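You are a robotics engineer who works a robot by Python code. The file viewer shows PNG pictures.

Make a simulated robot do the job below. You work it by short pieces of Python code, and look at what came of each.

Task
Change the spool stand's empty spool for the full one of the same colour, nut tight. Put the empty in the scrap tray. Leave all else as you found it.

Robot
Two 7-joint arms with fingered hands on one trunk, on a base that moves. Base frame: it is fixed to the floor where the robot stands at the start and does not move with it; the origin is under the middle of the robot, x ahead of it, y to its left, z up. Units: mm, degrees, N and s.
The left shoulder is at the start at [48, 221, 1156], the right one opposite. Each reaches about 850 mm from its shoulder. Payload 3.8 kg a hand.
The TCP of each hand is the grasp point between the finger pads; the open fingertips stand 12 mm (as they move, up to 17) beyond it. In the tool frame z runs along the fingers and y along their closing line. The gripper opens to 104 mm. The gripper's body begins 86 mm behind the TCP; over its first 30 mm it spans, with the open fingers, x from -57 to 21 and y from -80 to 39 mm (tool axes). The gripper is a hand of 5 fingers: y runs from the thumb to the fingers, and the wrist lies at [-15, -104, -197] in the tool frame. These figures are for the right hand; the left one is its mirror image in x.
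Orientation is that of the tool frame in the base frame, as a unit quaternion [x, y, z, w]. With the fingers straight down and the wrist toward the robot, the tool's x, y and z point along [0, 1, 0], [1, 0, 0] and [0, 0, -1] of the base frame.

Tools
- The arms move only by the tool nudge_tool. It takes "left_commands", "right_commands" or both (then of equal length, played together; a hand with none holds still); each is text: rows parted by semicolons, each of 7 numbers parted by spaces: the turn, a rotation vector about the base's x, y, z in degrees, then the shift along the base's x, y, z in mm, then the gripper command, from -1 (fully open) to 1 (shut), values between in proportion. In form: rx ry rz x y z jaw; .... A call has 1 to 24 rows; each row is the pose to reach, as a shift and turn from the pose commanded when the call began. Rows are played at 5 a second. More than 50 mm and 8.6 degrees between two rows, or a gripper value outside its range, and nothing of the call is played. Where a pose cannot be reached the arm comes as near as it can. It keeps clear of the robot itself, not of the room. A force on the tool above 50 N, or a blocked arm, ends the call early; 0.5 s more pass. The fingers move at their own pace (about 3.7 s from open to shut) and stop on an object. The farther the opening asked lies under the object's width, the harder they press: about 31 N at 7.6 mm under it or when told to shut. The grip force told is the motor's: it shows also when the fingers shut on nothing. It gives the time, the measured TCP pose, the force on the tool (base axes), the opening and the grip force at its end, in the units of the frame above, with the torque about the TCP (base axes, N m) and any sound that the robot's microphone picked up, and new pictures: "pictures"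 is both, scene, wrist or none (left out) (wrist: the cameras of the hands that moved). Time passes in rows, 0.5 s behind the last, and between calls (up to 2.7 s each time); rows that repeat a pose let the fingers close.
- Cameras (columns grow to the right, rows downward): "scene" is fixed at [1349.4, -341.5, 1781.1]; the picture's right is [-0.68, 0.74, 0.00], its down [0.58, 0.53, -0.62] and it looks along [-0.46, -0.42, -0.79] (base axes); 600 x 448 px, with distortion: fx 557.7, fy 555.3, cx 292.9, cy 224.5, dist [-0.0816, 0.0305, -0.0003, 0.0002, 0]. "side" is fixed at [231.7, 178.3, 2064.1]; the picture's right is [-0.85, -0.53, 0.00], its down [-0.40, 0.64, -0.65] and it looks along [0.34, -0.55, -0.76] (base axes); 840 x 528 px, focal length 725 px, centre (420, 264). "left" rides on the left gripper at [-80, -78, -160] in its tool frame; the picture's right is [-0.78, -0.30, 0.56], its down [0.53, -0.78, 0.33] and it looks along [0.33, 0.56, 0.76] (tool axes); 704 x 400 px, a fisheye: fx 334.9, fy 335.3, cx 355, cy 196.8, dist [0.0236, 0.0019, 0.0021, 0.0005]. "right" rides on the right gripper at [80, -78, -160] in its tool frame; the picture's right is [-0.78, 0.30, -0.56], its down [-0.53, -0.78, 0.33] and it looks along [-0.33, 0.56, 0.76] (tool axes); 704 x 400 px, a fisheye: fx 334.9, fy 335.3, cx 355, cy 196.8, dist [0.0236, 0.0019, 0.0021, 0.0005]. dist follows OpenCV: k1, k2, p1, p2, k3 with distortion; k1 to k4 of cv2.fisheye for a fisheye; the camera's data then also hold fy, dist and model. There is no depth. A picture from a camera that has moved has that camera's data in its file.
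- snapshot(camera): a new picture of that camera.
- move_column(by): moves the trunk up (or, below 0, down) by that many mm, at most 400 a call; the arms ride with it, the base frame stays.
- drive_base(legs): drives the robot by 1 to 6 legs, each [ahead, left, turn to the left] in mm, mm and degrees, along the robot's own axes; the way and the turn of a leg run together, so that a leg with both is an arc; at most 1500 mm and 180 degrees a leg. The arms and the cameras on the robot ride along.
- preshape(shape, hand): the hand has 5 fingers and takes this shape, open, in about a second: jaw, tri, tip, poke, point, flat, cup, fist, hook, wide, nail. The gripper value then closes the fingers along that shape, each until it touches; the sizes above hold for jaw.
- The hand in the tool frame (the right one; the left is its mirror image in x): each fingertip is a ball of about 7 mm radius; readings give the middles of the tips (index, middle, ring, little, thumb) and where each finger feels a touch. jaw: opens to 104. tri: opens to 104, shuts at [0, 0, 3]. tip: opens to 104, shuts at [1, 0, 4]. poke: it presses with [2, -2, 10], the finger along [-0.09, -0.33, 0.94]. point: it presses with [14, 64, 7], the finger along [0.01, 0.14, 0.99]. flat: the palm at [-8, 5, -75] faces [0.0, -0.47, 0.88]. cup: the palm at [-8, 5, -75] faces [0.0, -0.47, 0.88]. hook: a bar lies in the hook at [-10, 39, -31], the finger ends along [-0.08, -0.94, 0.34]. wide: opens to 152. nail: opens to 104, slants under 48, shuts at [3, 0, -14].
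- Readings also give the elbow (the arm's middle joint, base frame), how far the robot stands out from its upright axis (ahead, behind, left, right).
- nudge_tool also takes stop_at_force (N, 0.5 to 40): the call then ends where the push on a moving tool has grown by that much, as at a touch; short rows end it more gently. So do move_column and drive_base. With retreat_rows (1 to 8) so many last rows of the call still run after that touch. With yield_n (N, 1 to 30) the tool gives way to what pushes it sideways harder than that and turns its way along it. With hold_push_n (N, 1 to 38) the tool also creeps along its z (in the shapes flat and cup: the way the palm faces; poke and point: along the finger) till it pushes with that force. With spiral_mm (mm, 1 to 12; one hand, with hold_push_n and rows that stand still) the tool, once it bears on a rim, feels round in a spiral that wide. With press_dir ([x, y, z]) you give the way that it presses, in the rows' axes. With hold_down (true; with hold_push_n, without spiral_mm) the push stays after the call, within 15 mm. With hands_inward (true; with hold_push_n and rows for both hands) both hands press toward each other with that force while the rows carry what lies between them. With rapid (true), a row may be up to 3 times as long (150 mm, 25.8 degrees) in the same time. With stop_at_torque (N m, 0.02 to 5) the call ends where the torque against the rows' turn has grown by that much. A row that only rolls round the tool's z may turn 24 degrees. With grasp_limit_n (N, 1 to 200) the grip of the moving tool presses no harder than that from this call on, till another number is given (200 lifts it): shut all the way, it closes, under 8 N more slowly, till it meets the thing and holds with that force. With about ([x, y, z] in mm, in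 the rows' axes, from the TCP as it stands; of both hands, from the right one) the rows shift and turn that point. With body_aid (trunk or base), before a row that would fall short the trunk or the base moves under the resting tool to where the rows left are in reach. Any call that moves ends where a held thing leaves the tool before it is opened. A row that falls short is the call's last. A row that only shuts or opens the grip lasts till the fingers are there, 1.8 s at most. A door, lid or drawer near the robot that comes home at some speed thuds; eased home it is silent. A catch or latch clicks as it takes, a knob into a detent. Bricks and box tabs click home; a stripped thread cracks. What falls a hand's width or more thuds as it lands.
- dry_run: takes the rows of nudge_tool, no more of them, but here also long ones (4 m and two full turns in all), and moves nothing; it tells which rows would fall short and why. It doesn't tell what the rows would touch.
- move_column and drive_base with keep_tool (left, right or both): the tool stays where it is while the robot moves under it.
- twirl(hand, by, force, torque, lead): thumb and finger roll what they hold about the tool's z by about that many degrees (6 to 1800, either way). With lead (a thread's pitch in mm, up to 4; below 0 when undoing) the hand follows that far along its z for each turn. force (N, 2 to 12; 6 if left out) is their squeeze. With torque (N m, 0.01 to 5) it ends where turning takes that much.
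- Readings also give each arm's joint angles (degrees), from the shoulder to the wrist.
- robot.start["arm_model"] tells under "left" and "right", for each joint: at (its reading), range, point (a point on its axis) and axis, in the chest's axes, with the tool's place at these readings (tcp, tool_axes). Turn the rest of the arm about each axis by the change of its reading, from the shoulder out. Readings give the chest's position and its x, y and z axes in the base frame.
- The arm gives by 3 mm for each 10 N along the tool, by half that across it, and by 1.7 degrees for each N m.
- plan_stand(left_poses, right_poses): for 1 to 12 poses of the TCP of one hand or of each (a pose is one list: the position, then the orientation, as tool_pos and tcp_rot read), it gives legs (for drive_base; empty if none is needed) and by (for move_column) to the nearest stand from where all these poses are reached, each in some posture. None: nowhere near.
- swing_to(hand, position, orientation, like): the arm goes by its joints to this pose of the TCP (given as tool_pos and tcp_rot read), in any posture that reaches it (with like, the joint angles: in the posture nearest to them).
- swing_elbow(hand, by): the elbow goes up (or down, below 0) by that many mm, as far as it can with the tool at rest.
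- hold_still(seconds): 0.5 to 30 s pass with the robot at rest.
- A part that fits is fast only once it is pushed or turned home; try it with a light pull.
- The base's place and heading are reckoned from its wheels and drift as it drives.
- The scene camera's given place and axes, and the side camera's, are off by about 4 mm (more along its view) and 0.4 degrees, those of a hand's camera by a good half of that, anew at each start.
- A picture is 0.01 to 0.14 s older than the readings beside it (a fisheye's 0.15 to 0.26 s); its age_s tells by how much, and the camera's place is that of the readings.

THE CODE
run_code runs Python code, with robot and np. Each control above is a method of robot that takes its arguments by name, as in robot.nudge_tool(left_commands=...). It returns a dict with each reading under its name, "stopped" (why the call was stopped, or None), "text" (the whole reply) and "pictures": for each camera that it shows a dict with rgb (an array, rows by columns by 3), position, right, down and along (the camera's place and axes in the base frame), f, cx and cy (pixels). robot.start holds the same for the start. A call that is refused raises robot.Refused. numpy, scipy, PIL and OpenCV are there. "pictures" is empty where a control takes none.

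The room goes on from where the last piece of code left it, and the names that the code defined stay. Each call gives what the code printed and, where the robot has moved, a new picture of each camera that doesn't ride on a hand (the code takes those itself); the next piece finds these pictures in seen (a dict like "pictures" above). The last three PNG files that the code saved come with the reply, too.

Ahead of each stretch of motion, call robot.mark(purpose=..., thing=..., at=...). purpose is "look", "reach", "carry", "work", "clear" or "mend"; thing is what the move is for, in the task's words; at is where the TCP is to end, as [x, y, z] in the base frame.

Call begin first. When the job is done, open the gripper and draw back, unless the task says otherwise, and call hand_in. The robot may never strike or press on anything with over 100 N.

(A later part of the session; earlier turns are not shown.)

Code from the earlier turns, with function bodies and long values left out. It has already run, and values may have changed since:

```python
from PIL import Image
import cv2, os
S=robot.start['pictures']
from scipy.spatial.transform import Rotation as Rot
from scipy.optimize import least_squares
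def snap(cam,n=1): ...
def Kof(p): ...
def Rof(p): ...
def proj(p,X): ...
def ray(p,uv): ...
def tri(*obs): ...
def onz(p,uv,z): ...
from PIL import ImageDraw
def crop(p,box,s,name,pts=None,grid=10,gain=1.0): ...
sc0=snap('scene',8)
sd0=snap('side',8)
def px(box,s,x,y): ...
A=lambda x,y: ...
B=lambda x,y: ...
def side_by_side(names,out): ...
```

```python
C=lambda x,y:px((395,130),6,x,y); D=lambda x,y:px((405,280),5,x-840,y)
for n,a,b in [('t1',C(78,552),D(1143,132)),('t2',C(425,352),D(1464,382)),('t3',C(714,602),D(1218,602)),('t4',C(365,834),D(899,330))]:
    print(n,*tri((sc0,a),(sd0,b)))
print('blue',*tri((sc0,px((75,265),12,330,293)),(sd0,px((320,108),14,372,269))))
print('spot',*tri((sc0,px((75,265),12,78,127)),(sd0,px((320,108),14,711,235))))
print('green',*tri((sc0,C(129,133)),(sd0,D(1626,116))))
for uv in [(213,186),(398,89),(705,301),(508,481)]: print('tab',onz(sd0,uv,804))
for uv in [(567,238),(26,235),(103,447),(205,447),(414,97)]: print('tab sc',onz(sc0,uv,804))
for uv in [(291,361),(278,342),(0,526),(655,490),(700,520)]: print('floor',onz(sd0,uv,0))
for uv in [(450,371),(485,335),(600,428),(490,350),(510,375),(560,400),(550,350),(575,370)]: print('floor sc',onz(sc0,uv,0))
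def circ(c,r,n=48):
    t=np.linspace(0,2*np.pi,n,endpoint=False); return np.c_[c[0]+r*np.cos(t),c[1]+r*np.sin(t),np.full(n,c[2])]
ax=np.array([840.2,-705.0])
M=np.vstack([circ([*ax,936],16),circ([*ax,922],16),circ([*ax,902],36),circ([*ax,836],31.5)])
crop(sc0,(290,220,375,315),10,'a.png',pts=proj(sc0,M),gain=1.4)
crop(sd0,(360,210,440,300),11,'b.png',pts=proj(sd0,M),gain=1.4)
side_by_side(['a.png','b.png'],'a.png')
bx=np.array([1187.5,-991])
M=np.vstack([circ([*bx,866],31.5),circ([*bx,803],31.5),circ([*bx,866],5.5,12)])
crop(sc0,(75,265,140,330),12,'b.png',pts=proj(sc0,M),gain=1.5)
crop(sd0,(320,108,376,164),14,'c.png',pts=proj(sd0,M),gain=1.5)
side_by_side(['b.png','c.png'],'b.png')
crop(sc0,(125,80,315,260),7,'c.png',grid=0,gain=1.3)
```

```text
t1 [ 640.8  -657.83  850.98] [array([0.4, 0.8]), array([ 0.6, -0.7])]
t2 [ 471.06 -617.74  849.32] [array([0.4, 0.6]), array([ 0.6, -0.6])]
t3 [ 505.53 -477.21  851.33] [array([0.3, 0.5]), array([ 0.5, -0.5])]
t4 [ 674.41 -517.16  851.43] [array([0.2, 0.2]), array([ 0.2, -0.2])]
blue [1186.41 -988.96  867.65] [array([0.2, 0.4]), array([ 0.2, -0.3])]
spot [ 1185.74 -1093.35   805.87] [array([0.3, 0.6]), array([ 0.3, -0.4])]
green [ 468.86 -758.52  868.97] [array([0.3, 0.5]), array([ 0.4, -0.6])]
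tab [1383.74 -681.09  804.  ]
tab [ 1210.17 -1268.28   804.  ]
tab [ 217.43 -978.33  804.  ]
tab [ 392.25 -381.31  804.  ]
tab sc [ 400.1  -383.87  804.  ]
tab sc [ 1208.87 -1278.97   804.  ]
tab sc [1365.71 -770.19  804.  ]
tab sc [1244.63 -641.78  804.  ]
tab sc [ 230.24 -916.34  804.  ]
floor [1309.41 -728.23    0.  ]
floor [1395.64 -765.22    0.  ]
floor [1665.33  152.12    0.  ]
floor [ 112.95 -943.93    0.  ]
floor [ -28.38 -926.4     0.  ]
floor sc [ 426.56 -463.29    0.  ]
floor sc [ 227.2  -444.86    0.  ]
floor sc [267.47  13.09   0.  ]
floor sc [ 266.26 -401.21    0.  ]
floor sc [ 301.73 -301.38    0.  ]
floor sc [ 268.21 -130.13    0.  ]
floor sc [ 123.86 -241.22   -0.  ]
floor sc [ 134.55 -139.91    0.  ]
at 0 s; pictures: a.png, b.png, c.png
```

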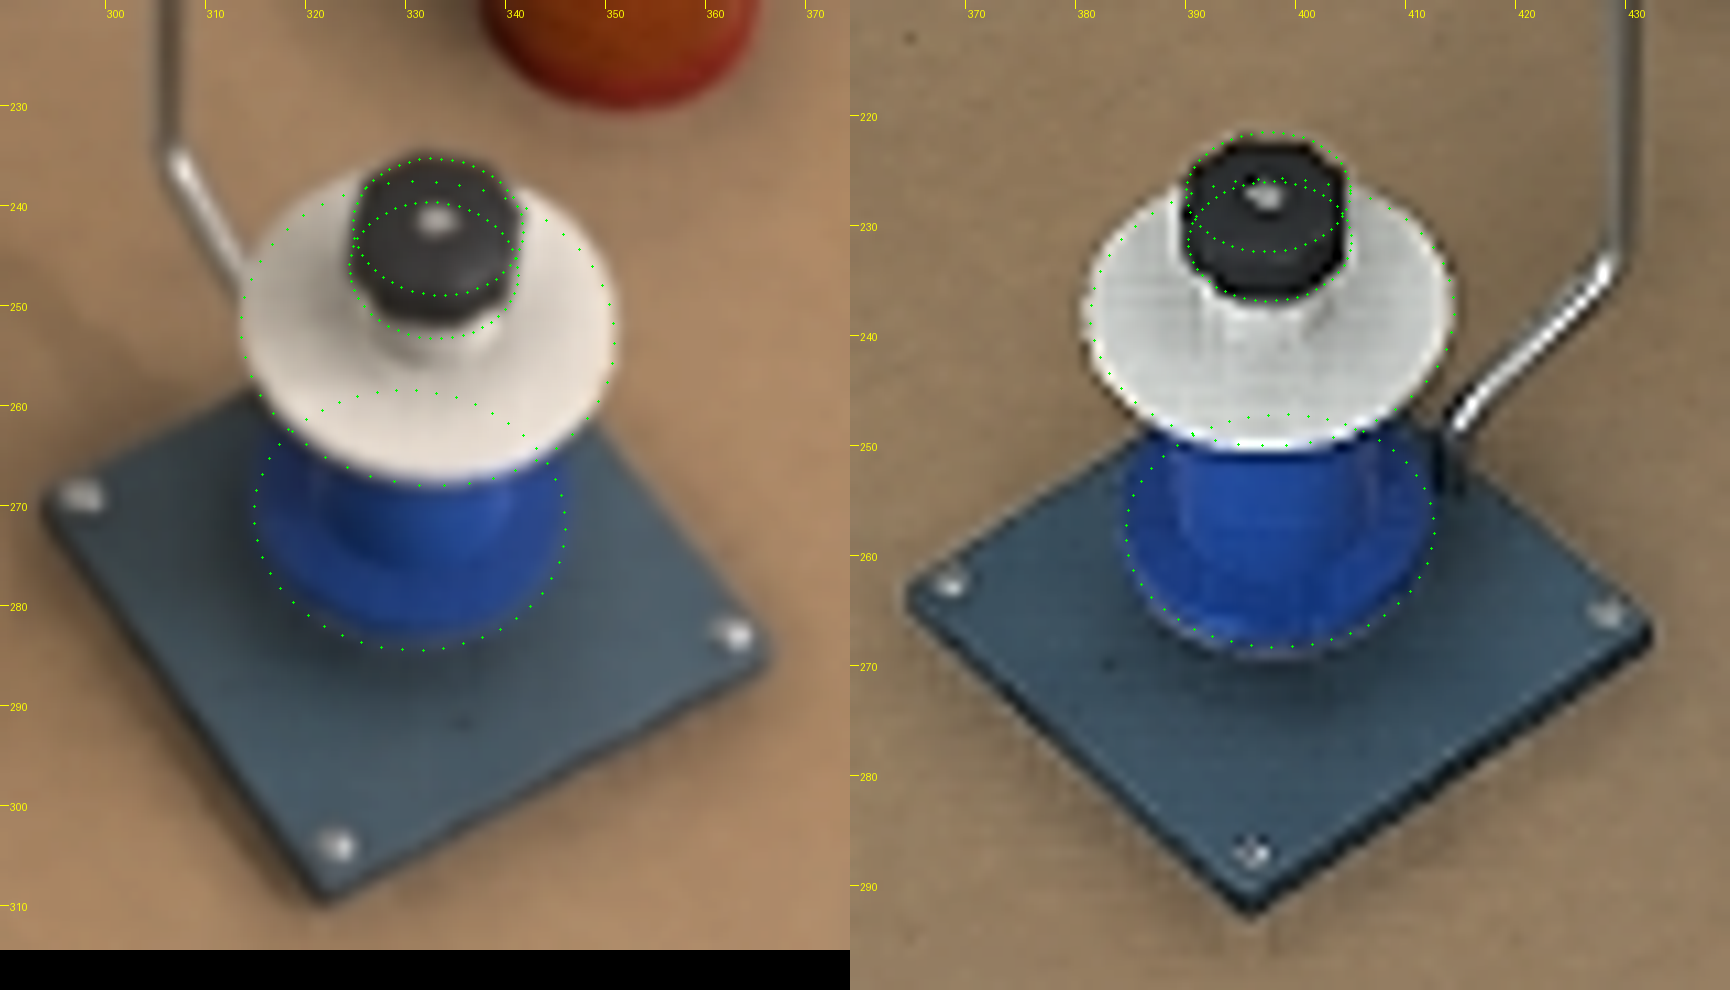

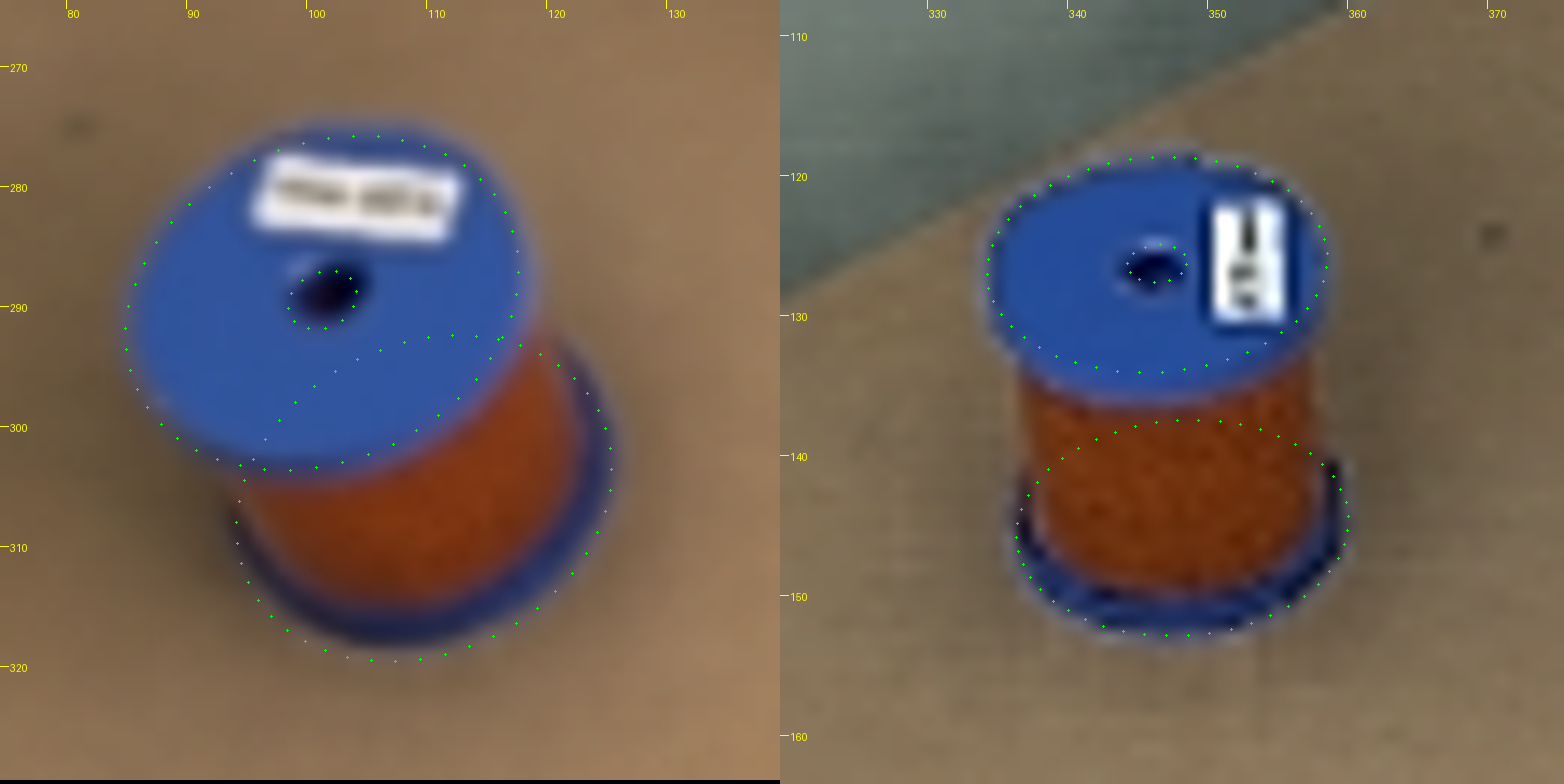

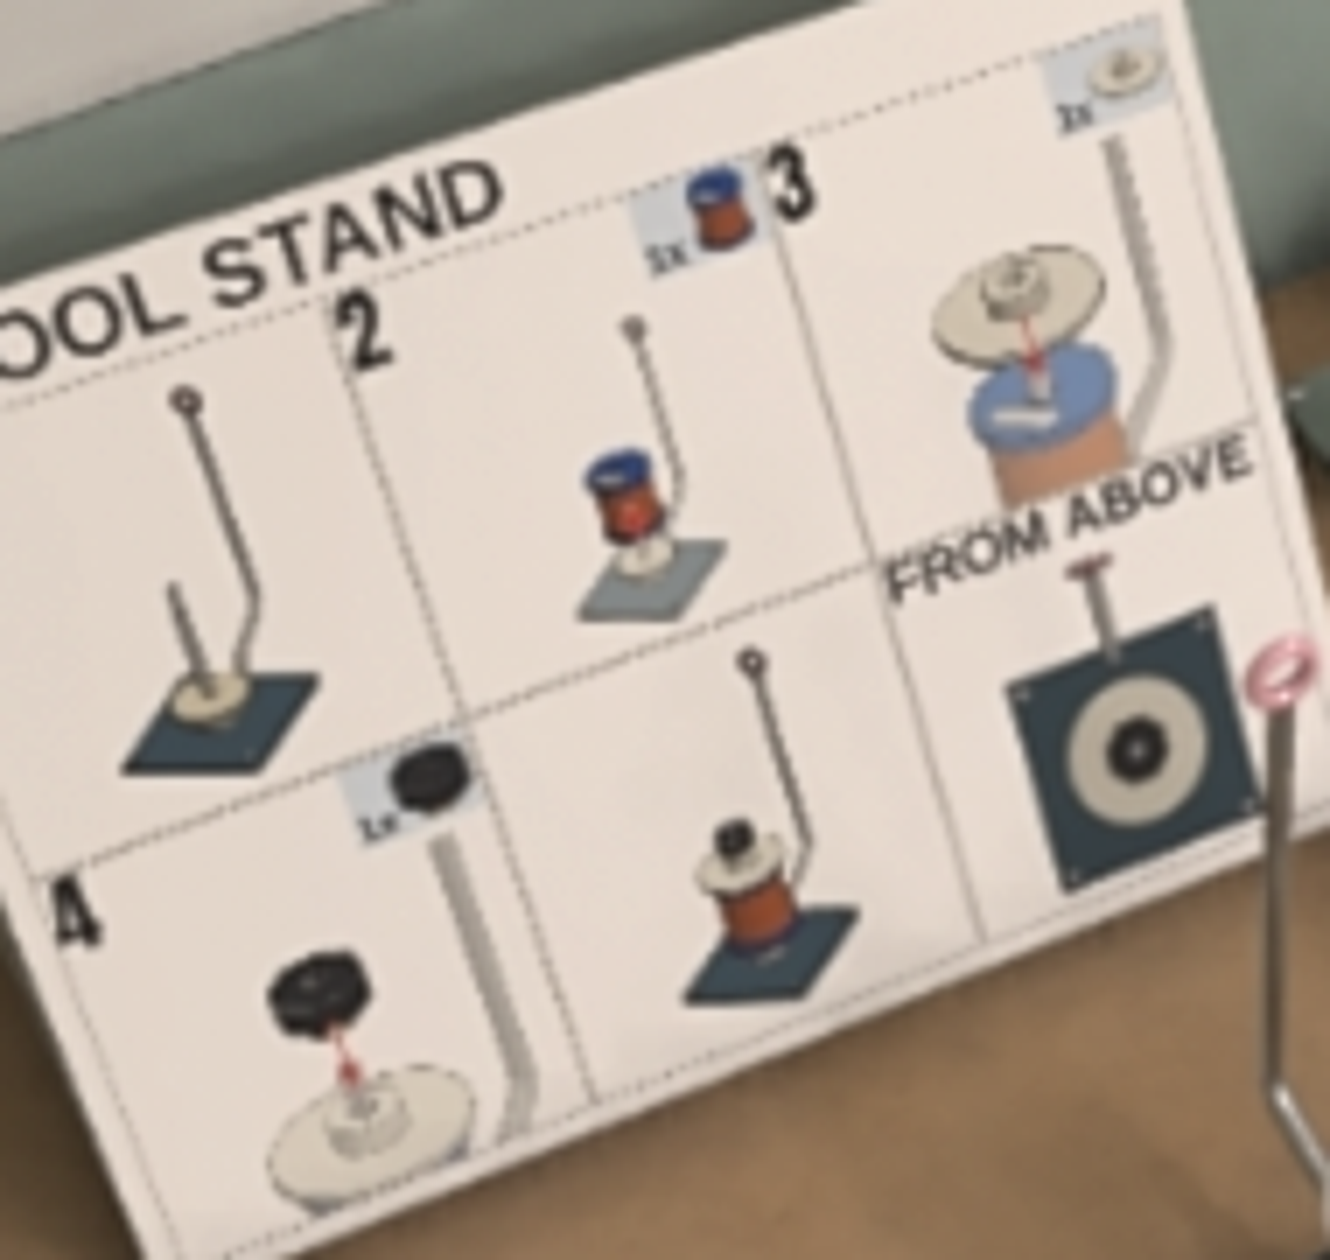

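```python
AM=robot.start['arm_model']
def fk(hand,q):
    m=AM[hand]; R=np.eye(3); t=np.zeros(3); pts=[]
    for i in range(7):
        p=np.array(m['point'][i]); a=np.array(m['axis'][i]); a=a/np.linalg.norm(a)
        pts.append(R@p+t)
        Ri=Rot.from_rotvec(a*np.radians(q[i]-m['at'][i])).as_matrix()
        t=t+R@(p-Ri@p); R=R@Ri
    return R@np.array(m['tcp'])+t, R@np.array(m['tool_axes']).T, np.array(pts)
H0=-106.8
ef=np.array([np.cos(np.radians(H0)),np.sin(np.radians(H0)),0]); el=np.array([-ef[1],ef[0],0]); ez=np.array([0,0,1.])
def T(f,l,z,o=None):
    o=ax if o is None else o
    return np.array([o[0],o[1],0])+f*ef+l*el+z*ez
Rdown=Rot.from_quat([.70711,.70711,0,0])
def Ryaw(h): return Rot.from_euler('z',h,degrees=True)*Rdown
ch0=np.array(robot.start['chest position'])-np.array([*robot.start['robot x, y, heading'][:2],0]); chA=np.array(robot.start['chest axes']).T
def ik(hand,P,R,chp,chR,q0=None):
    m=AM[hand]; rg=np.array(m['range']); mid=rg.mean(1); hw=(rg[:,1]-rg[:,0])/2
    Pc=chR.T@(P-chp); Rc=chR.T@R.as_matrix()
    q0=np.array(m['at'] if q0 is None else q0)
    def f(q):
        p,r,_=fk(hand,q)
        return np.r_[p-Pc,Rot.from_matrix(r@Rc.T).as_rotvec()*300,((q-mid)/hw)**3*1.0]
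    s=least_squares(f,np.clip(q0,rg[:,0]+.1,rg[:,1]-.1),bounds=(rg[:,0],rg[:,1]))
    p,r,pts=fk(hand,s.x)
    return s.x,np.linalg.norm(s.fun[:6]),pts@chR.T+chp
def chest_at(pos,h):
    Rz=Rot.from_euler('z',h,degrees=True).as_matrix(); return np.array([pos[0],pos[1],0])+Rz@ch0,Rz@chA
def TF(P): d=np.array(P)-T(0,0,0); return np.array([d@ef,d@el,d[2]])
for f0,l0 in [(-520,-40),(-520,-80),(-500,-60)]:
    cp,cR=chest_at(T(f0,l0,0),H0); print('stand',f0,l0,T(f0,l0,0))
    for n,h,P,y in [('nut','right',T(0,0,930),15),('cap','left',T(0,0,915),-10),('up','left',T(0,0,1020),-10),('tray','left',T(-55,-275,865),-40),('full','left',T(172,413.5,855),10),('captab','left',T(-60,150,820),-10)]:
        q,e,pts=ik(h,P,Ryaw(H0+y),cp,cR); print('  ',n,q.round(0),round(e,1),'elbow',TF(pts[3]).round(0))
L=S['left']
for uv in [(265,375),(240,345),(290,385),(250,320),(150,170),(570,60),(660,288),(350,155)]: print(uv,onz(L,uv,0))
Rr=S['right']
for uv in [(60,290),(105,340),(115,380),(20,245)]: print(uv,onz(Rr,uv,250),onz(Rr,uv,150))
ps=lambda P,y:[*map(float,P),*map(float,Ryaw(H0+y).as_quat())]
print(robot.plan_stand(left_poses=[ps(T(0,0,915),-10),ps(T(-55,-275,865),-40),ps(T(172,413.5,855),10)],right_poses=[ps(T(0,0,930),15)]))
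```

```text
stand -520 -40 [ 952.2  -195.63    0.  ]
   nut [-66. 147.  69. 113.  60. -55.  78.] 49.3 elbow [-216. -398. 1220.]
   cap [ 101.   38. -101.  111. -127.   67. -106.] 0.0 elbow [-220.  335. 1166.]
   up [ 113.   38.  -96.  111. -112.   73. -112.] 0.0 elbow [-228.  336. 1219.]
   tray [  94.   -6. -102.   78. -123.   54. -121.] 0.0 elbow [-182.  120. 1132.]
   full [  87.   48.  -90.   47.  -98.   43. -166.] 0.0 elbow [-255.  377. 1115.]
   captab [  68.   69.  -84.  125. -144.   57. -119.] 0.0 elbow [-350.  441. 1093.]
stand -520 -80 [ 913.91 -184.07    0.  ]
   nut [-66. 147.  70. 114.  59. -54.  80.] 80.9 elbow [-216. -438. 1220.]
   cap [  99.   45.  -99.  115. -127.   66. -111.] 0.0 elbow [-242.  327. 1156.]
   up [ 111.   45.  -95.  114. -112.   72. -117.] 0.0 elbow [-248.  327. 1207.]
   tray [  96.    2. -104.   87. -124.   53. -119.] 0.0 elbow [-176.  119. 1141.]
   full [  89.   48.  -96.   43.  -90.   40. -172.] 9.8 elbow [-256.  339. 1121.]
   captab [  63.   75.  -79.  125. -141.   52. -125.] 0.0 elbow [-379.  414. 1102.]
stand -500 -60 [ 927.28 -209.      0.  ]
   nut [-66. 147.  70. 116.  58. -57.  81.] 60.2 elbow [-196. -418. 1220.]
   cap [ 100.   43. -100.  117. -128.   68. -106.] 0.0 elbow [-215.  338. 1161.]
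   up [ 113.   43.  -95.  117. -112.   74. -112.] 0.0 elbow [-223.  338. 1214.]
   tray [  95.   -2. -103.   87. -125.   56. -116.] 0.0 elbow [-158.  122. 1139.]
   full [  86.   53.  -89.   53.  -98.   42. -166.] 0.0 elbow [-255.  376. 1116.]
   captab [  61.   74.  -78.  129. -145.   55. -120.] 0.0 elbow [-359.  433. 1097.]
(265, 375) [ 772.15 1167.91    0.  ]
(240, 345) [ 976.05 1318.35    0.  ]
(290, 385) [ 685.04 1014.29    0.  ]
(250, 320) [1080.39 1196.98    0.  ]
(150, 170) [3314.18 2650.6     0.  ]
(570, 60) [1309.01 -745.96    0.  ]
(660, 288) [ 420.42 -465.21    0.  ]
(350, 155) [1581.83  321.15    0.  ]
(60, 290) [203.78 -48.69 250.  ] [197.26 -23.1  150.  ]
(105, 340) [ 157.41 -214.24  250.  ] [ 146.05 -205.95  150.  ]
(115, 380) [  76.78 -280.7   250.  ] [  56.99 -279.36  150.  ]
(20, 245) [235.37 112.44 250.  ] [232.16 154.87 150.  ]
{'stopped': None, 'text': 'legs: [[900.0, -300.0, 0.0], [0.0, 0.0, -90.0]]\nby: -100.0', 'legs': [[900.0, -300.0, 0.0], [0.0, 0.0, -90.0]], 'by': -100.0, 'pictures': {}}
at 0 s; pictures: scene, side
```

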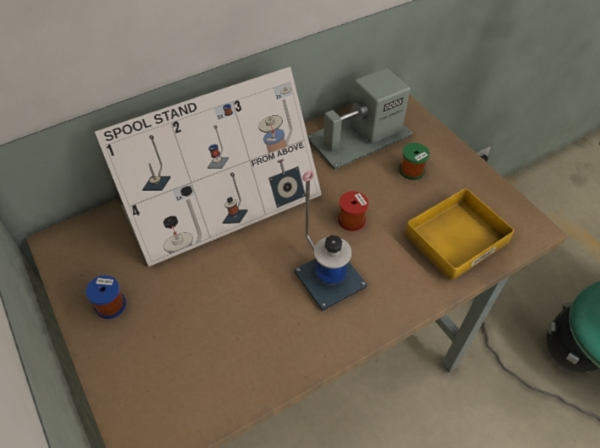

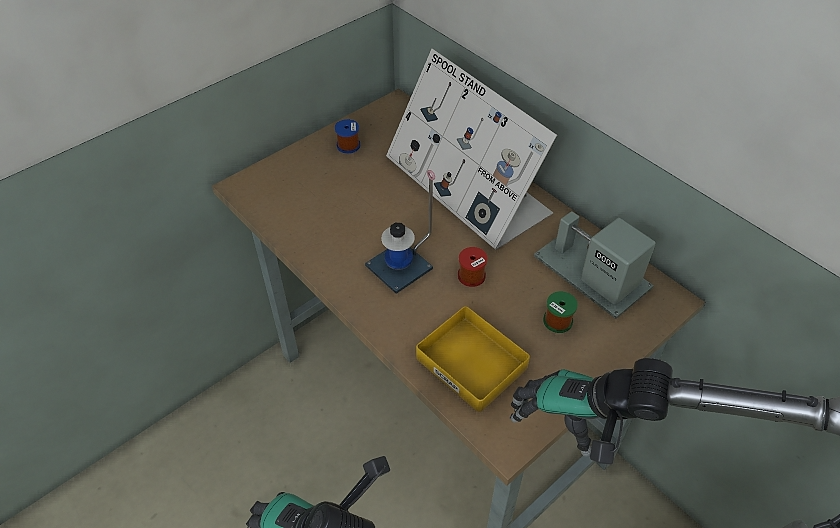

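```python
from scipy.interpolate import PchipInterpolator
st=dict(robot.start)
def upd(r,show=True,keys=None):
    global st
    st.update({k:v for k,v in r.items() if k!='pictures'})
    if show: print(r['text'])
    return r
def brief(r,h):
    upd(r,False)
    skip=('left_','right_','trunk travel','stands out','chest','robot x')
    print(' | '.join(l for l in r['text'].split('\n') if not l.startswith(skip)))
    print('\n'.join('   '+l for l in r['text'].split('\n') if l.startswith(h+'_')))
    return r
def pos(h): return np.array(st[h+'_tool_pos'],float)
def rot(h): return Rot.from_quat(st[h+'_tcp_rot'])
def jaw(w): return float(np.clip(1-2*w/104,-1,1))
def fmt(rows): return '; '.join(' '.join(f'{v:.3f}' for v in r) for r in rows)
def path(h,wps,R1=None,g=-1,n=None,vmax=42,g0=None,rfrac=1.0,P0=None,R0=None):
    """smooth rows through waypoints (absolute), eased at both ends"""
    P0=pos(h) if P0 is None else P0; R0=rot(h) if R0 is None else R0
    W=np.vstack([P0]+[np.array(w,float) for w in wps])
    s=np.r_[0,np.cumsum(np.maximum(np.linalg.norm(np.diff(W,axis=0),axis=1),1e-3))]
    sp=PchipInterpolator(s,W); ss=np.linspace(0,s[-1],400); D=sp(ss)
    a=np.r_[0,np.cumsum(np.linalg.norm(np.diff(D,axis=0),axis=1)+1e-9)]
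    rv=np.zeros(3) if R1 is None else np.degrees((R1*R0.inv()).as_rotvec())
    if n is None: n=int(min(24,max(3,np.ceil(max(a[-1]/vmax,np.linalg.norm(rv)/7.5/rfrac)*1.34))))
    t=(np.arange(n)+.5)/n; v=np.minimum(1,np.minimum(t,1-t)/.25); u=np.cumsum(v)/v.sum()
    rows=[]
    for ui in u:
        p=sp(np.interp(ui*a[-1],a,ss))
        rows.append([*(rv*min(1,ui/rfrac)),*(p-P0),g if g0 is None else g0+(g-g0)*ui])
    return np.array(rows)
rl=path('left',[[531,310,1010]],n=13); rr=path('right',[[410,-130,1030]],Ryaw(15),n=13)
print(robot.dry_run(left_commands=fmt(rl),right_commands=fmt(rr))['text'])
rr2=path('right',[[410,-130,1030],[511,50,930]],Ryaw(15),n=20)
print(robot.dry_run(right_commands=fmt(rr2))['text'])
def simik(h,rows,q,cp,cR,P0,R0):
    rg=np.array(AM[h]['range']); mid=rg.mean(1); hw=(rg[:,1]-rg[:,0])/2; out=[]
    for r in rows:
        Pc=cR.T@(P0+r[3:6]-cp); Rc=cR.T@(Rot.from_rotvec(r[:3],degrees=True)*R0).as_matrix(); qp=np.array(q,float)
        def f(q):
            p,R,_=fk(h,q); return np.r_[p-Pc,Rot.from_matrix(R@Rc.T).as_rotvec()*300,(q-qp)*.05,((q-mid)/hw)**3*.3]
        q=least_squares(f,np.clip(qp,rg[:,0]+.01,rg[:,1]-.01),bounds=(rg[:,0],rg[:,1])).x
        out.append((q,fk(h,q)[2]@cR.T+cp))
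    return out
for q,p in simik('right',rr2,AM['right']['at'],np.array(st['chest position']),chA,pos('right'),rot('right'))[::3]: print(q.round(0),p[3].round(0))
for q,p in simik('left',rl,AM['left']['at'],np.array(st['chest position']),chA,pos('left'),rot('left'))[::3]: print(q.round(0),p[3].round(0))
```

```text
right hand would fall short: row 6 (row 6: joint 4 at its end (1 is at the shoulder); short by 18.0 mm and 1.0 degrees; another posture of the arm reaches the last pose; with body_aid the robot looks for a place from which the rows are in reach)
left fingertips at the last pose, as now bent (base frame): [[588.0, 304.0, 1007.0], [589.0, 321.0, 1006.0], [590.0, 338.0, 1010.0], [587.0, 353.0, 1029.0], [471.0, 310.0, 1008.0]]
right fingertips at the last pose, as now bent (base frame): [[464.0, -109.0, 1027.0], [469.0, -125.0, 1026.0], [473.0, -141.0, 1030.0], [475.0, -156.0, 1049.0], [352.0, -145.0, 1028.0]]
right hand would fall short: row 5, 6, 7, 8, 9 (row 5: joint 4 at its end (1 is at the shoulder); short by 30.0 mm and 1.0 degrees; another posture of the arm reaches the last pose; with body_aid the robot looks for a place from which the rows are in reach)
right fingertips at the last pose, as now bent (base frame): [[565.0, 71.0, 927.0], [570.0, 55.0, 926.0], [574.0, 39.0, 930.0], [576.0, 24.0, 949.0], [453.0, 35.0, 928.0]]
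[ 53. 137. -41. 140. 108. -39.  20.] [ -79. -435. 1313.]
[ 46. 135. -31. 144. 104. -39.  32.] [ -55. -440. 1323.]
[ 21. 135.  -1. 144.  98. -38.  55.] [  27. -429. 1363.]
[ -1. 147.  23. 140.  91. -34.  77.] [ 110. -371. 1401.]
[-32. 147.  49. 128.  78. -51.  85.] [ 224. -362. 1344.]
[-66. 147.  74. 116.  62. -64.  79.] [ 299. -357. 1222.]
[-66. 147.  69. 114.  59. -56.  79.] [ 300. -357. 1220.]
[  99.   14.  -85.   83. -124.   82. -110.] [ 338.  261. 1168.]
[  99.   30.  -85.   97. -122.   81. -112.] [ 316.  339. 1166.]
[  98.   50.  -83.  109. -119.   78. -119.] [ 258.  425. 1163.]
[  98.   68.  -82.  113. -113.   71. -133.] [ 183.  481. 1161.]
[  97.   75.  -81.  112. -110.   68. -140.] [ 149.  496. 1160.]
at 0 s; pictures: scene, side
```

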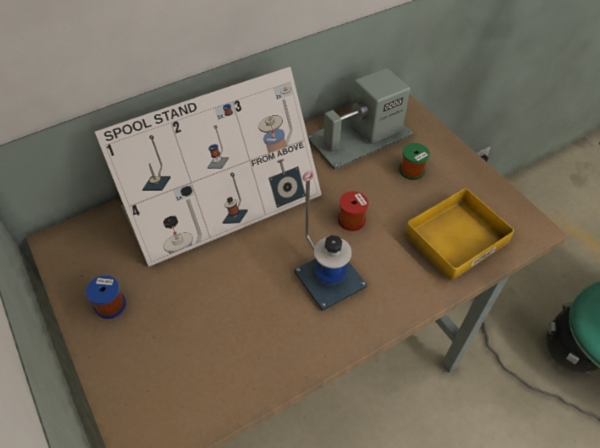

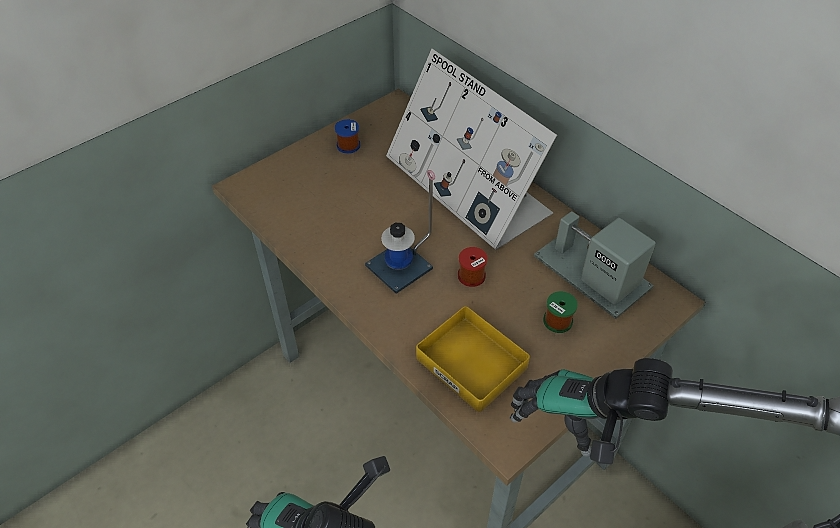

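```python
cp=np.array(st['chest position'])
for seed in ([85,70,-80,115,60,-60,60],[85,70,-80,115,-120,60,-120],[85,70,-80,115,120,-60,-60]):
    for P in ([476,-150,1030],[511,50,930],[420,-450,1020]):
        q,e,p=ik('right',np.array(P,float),Ryaw(15),cp,chA,seed); print(P,q.round(0),round(e,1),p[3].round(0))
rl=path('left',[[606,280,1010]],Ryaw(-10))
for q,p in simik('left',rl,AM['left']['at'],cp,chA,pos('left'),rot('left'))[-1:]: print(q.round(0),p[3].round(0))
```

```text
[476, -150, 1030] [ 99.  62. -78. 125.  70. -75.  50.] 0.0 [ 208. -466. 1166.]
[511, 50, 930] [ 92.  23. -89. 103.  51. -75.  69.] 0.0 [ 326. -309. 1130.]
[420, -450, 1020] [ 82. 106. -67. 113. 102. -59.  -8.] 0.0 [  -4. -509. 1183.]
[476, -150, 1030] [ 106.   63.  -87.  125. -108.   72. -129.] 0.0 [ 205. -468. 1183.]
[511, 50, 930] [ 106.   22. -103.  103. -121.   66. -104.] 0.0 [ 327. -303. 1189.]
[420, -450, 1020] [  87.  105.  -70.  120.  -90.   61. -172.] 42.4 [   2. -511. 1175.]
[476, -150, 1030] [ 99.  62. -78. 125.  70. -75.  50.] 0.0 [ 208. -466. 1166.]
[511, 50, 930] [ 92.  23. -89. 103.  51. -75.  69.] 0.0 [ 326. -309. 1130.]
[420, -450, 1020] [ 82. 106. -67. 113. 102. -59.  -8.] 0.0 [  -4. -509. 1183.]
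[  96.   61.  -80.   93. -105.   65. -156.] [ 216.  461. 1157.]
at 0 s; pictures: none, as the robot has not moved
```

```python
fl=lambda P:[round(float(v),4) for v in P]
robot.mark(purpose='reach',thing='spool stand',at=[606,280,1010])
brief(robot.nudge_tool(left_commands=fmt(rl)),'left')
robot.mark(purpose='reach',thing='nut',at=[476,-150,1030])
r=upd(robot.swing_to(hand='right',position=[476,-150,1030],orientation=fl(Ryaw(15).as_quat()),like=[99,62,-78,125,70,-75,50]))
```

```text
clock: 2.8 | left joints allow a turn about the tool's z of: [10.0, -140.0]
   left_tool_pos: [604.5, 281.4, 1010.1]
   left_tcp_rot: [0.766, 0.643, 0.0, -0.002]
   left_contact_force: [-0.6, -0.4, -0.3]
   left_wrist_torque: [0.02, -0.02, 0.0]
   left_gripper_width: 103.6
   left_gripper_force: 0.0
   left_shape: jaw
   left_fingertips: [[-6.0, 58.1, 3.5], [11.0, 59.2, 3.9], [27.3, 60.0, 0.4], [42.7, 57.2, -19.0], [-0.2, -58.9, 1.9]]
   left_joint angles: [95.1, 60.7, -78.6, 93.3, -105.3, 65.4, -155.4]
   left_elbow: [218.6, 461.0, 1157.0]
clock: 5.5
left_tool_pos: [604.5, 281.6, 1010.4]
left_tcp_rot: [0.765, 0.644, 0.0, -0.002]
left_contact_force: [0.1, -0.8, -0.6]
left_wrist_torque: [0.0, -0.03, -0.03]
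left_gripper_width: 103.6
left_gripper_force: 0.0
left_shape: jaw
left_fingertips: [[-6.0, 58.1, 3.5], [11.0, 59.2, 3.9], [27.3, 60.0, 0.4], [42.7, 57.2, -19.0], [-0.2, -58.9, 1.9]]
left_joint angles: [95.3, 60.7, -78.5, 93.5, -105.4, 65.6, -155.4]
left_elbow: [217.9, 462.0, 1152.9]
right_tool_pos: [476.2, -149.4, 1029.9]
right_tcp_rot: [0.611, 0.792, -0.001, -0.002]
right_contact_force: [0.6, 0.5, -1.0]
right_wrist_torque: [0.02, -0.01, 0.03]
right_gripper_width: 103.6
right_gripper_force: 0.1
right_shape: jaw
right_fingertips: [[6.1, 58.1, 2.4], [-11.4, 59.1, 4.7], [-28.0, 59.2, 0.1], [-42.7, 57.4, -18.9], [0.5, -59.3, 1.9]]
right_joint angles: [100.8, 62.4, -80.2, 124.9, 70.9, -75.0, 50.0]
right_elbow: [211.2, -466.5, 1170.7]
trunk travel left (down, up): [-234.0, 223.0]
robot x, y, heading: [-4.0, 0.7, -0.0]
stands out: [683.0, 316.0, 531.0, 533.0]
chest position: [8.7, -0.1, 1160.2]
chest axes: [[0.9912, -0.0001, -0.1322], [0.0, 1.0, -0.0002], [0.1322, 0.0002, 0.9912]]
at 5 s; pictures: scene, side
```

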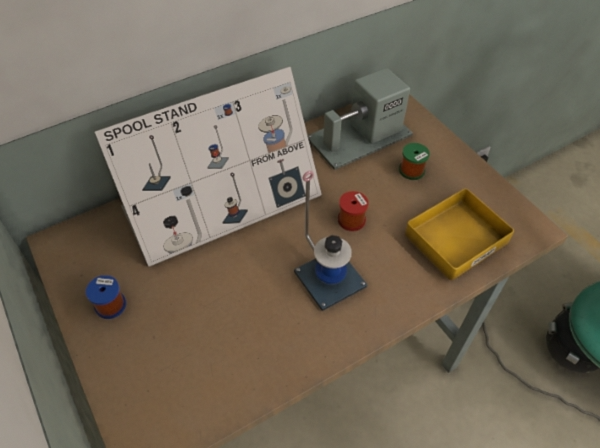

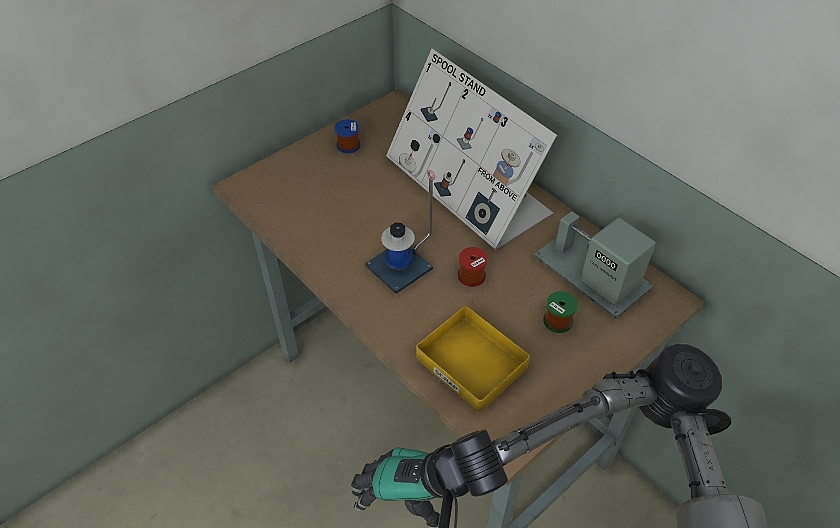

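```python
L1=snap('left',2); R1=snap('right',2)
def arc(target,h):
    x,y,h0=st['robot x, y, heading']; d=np.array(target[:2])-[x,y]; th=np.radians(h-h0)
    c=np.linalg.norm(d); b=np.arctan2(d[1],d[0])-np.radians(h0)-th/2
    Ln=c*(th/2)/np.sin(th/2); return [Ln*np.cos(b),Ln*np.sin(b),h-h0]
leg=arc(T(-510,-60,0),H0); print(leg)
p=np.array([-4,.7]);tr=[]
for i in range(100):
    h=np.radians(leg[2]*(i+.5)/100); p=p+np.array([[np.cos(h),-np.sin(h)],[np.sin(h),np.cos(h)]])@np.array(leg[:2])/100; tr.append([*p,0])
print(tr[-1],T(-510,-60,0))
M=np.vstack([[T(f,545,0) for f in range(-2500,0,100)]]+[circ(t,320,30) for t in tr[19::20]])
crop(S['left'],(0,0,704,400),1.8,'a.png',pts=proj(S['left'],M),gain=1.8,grid=50)
crop(L1,(0,0,704,400),1.8,'b.png',pts=proj(L1,M),gain=1.8,grid=50)
crop(R1,(0,0,704,400),1.8,'c.png',pts=proj(R1,np.vstack([M,[[*ax,937],[1186.4,-989,868],[813.4,-795.6,1031]]])),gain=1.3,grid=50)
```

```text
[np.float64(833.1189069461024), np.float64(732.1287794903257), -106.8]
[np.float64(930.1805708943459), np.float64(-199.42804573264226), 0] [ 930.17 -199.43    0.  ]
at 5 s; pictures: a.png, b.png, c.png
```

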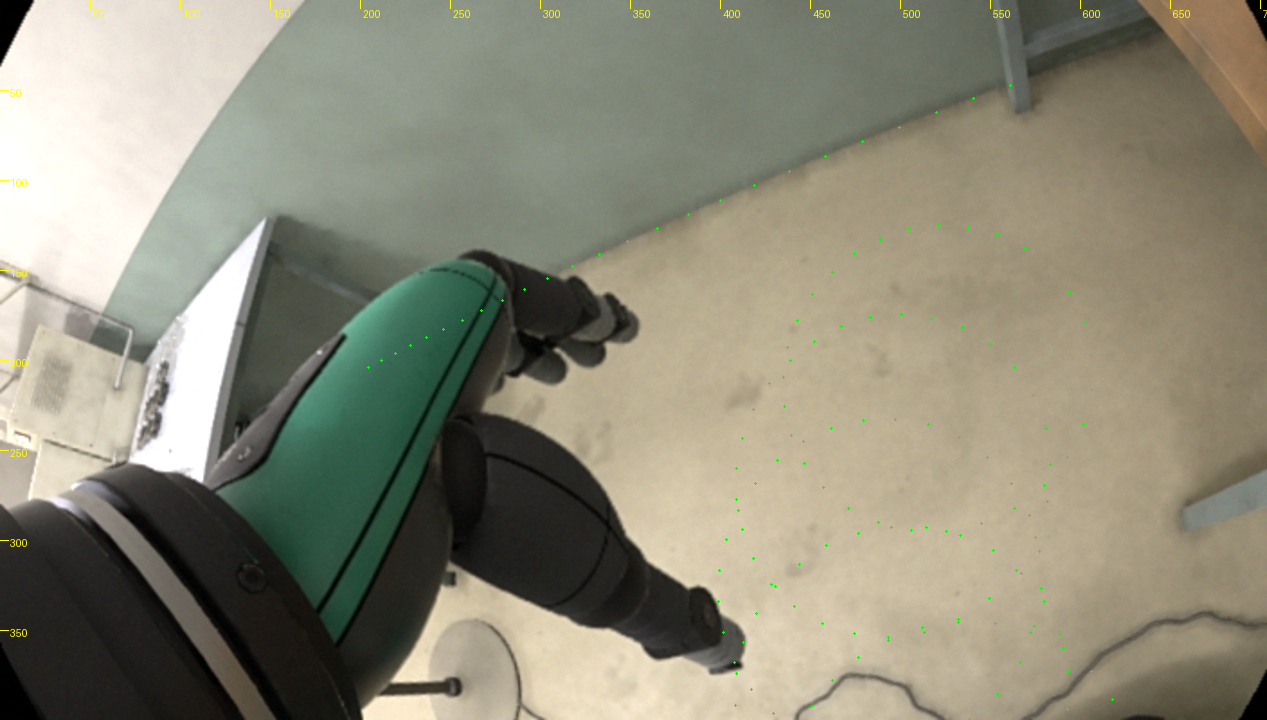

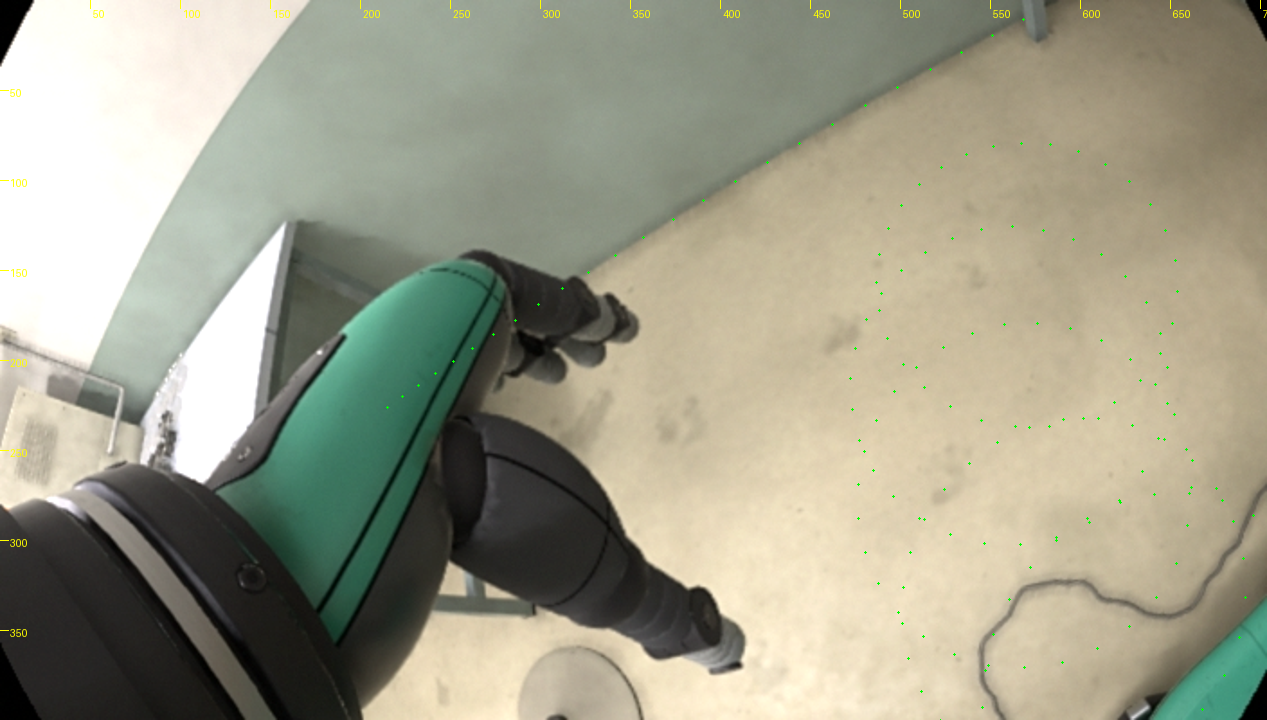

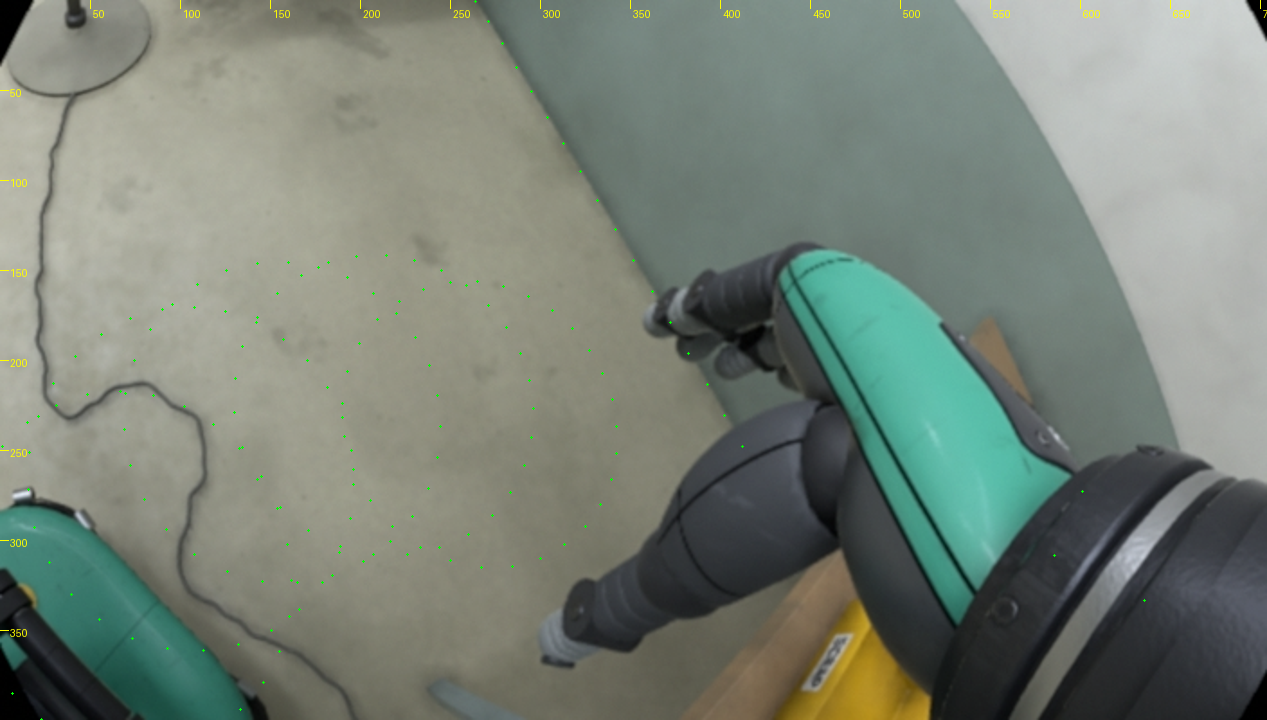

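```python
robot.mark(purpose='reach',thing='spool stand',at=fl(T(-30,-210,1030)))
r=upd(robot.drive_base(legs=[fl(leg)]))
L2=snap('left',3); R2=snap('right',3)
KP={'nut':[*ax,936.8],'blue':[1186.4,-989,867.7],'ring':[813.4,-795.6,1031.3],'s1':[899.1,-671.2,816.9],'s2':[807.4,-644.6,816.8],'red':[687.4,-770,867.9],'green':[468.9,-758.5,869]}
M=np.array(list(KP.values()))
crop(L2,(0,0,704,400),2,'a.png',pts=proj(L2,M),gain=1.4,grid=50)
crop(R2,(0,0,704,400),2,'b.png',pts=proj(R2,M),gain=1.2,grid=50)
if os.path.exists('c.png'): os.remove('c.png')
```

```text
clock: 12.9
left_tool_pos: [988.8, -860.6, 1009.5]
left_tcp_rot: [0.967, -0.256, 0.002, -0.002]
left_contact_force: [0.2, 0.3, 0.0]
left_wrist_torque: [0.02, -0.02, -0.03]
left_gripper_width: 103.6
left_gripper_force: 0.0
left_shape: jaw
left_fingertips: [[-6.0, 58.1, 3.5], [11.0, 59.2, 3.9], [27.3, 60.0, 0.4], [42.7, 57.2, -19.0], [-0.2, -58.9, 1.9]]
left_joint angles: [95.2, 60.7, -78.6, 93.4, -105.4, 65.5, -155.4]
left_elbow: [1290.7, -558.7, 1154.7]
right_tool_pos: [626.2, -595.6, 1030.9]
right_tcp_rot: [0.999, -0.043, 0.002, -0.002]
right_contact_force: [-0.3, 0.5, 0.9]
right_wrist_torque: [-0.02, -0.01, -0.02]
right_gripper_width: 103.6
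right_gripper_force: 0.0
right_shape: jaw
right_fingertips: [[6.1, 58.1, 2.4], [-11.4, 59.1, 4.7], [-28.0, 59.2, 0.1], [-42.7, 57.4, -18.9], [0.5, -59.3, 1.9]]
right_joint angles: [100.7, 62.5, -80.1, 124.9, 70.9, -74.8, 50.0]
right_elbow: [420.3, -236.8, 1167.7]
trunk travel left (down, up): [-233.0, 224.0]
robot x, y, heading: [927.0, -199.7, -109.9]
stands out: [683.0, 376.0, 530.0, 534.0]
chest position: [926.2, -205.8, 1160.0]
chest axes: [[-0.3334, -0.9335, -0.132], [0.9417, -0.3364, 0.0002], [-0.0446, -0.1243, 0.9912]]
cut short: leg 1
at 13 s; pictures: scene, side, a.png, b.png
```

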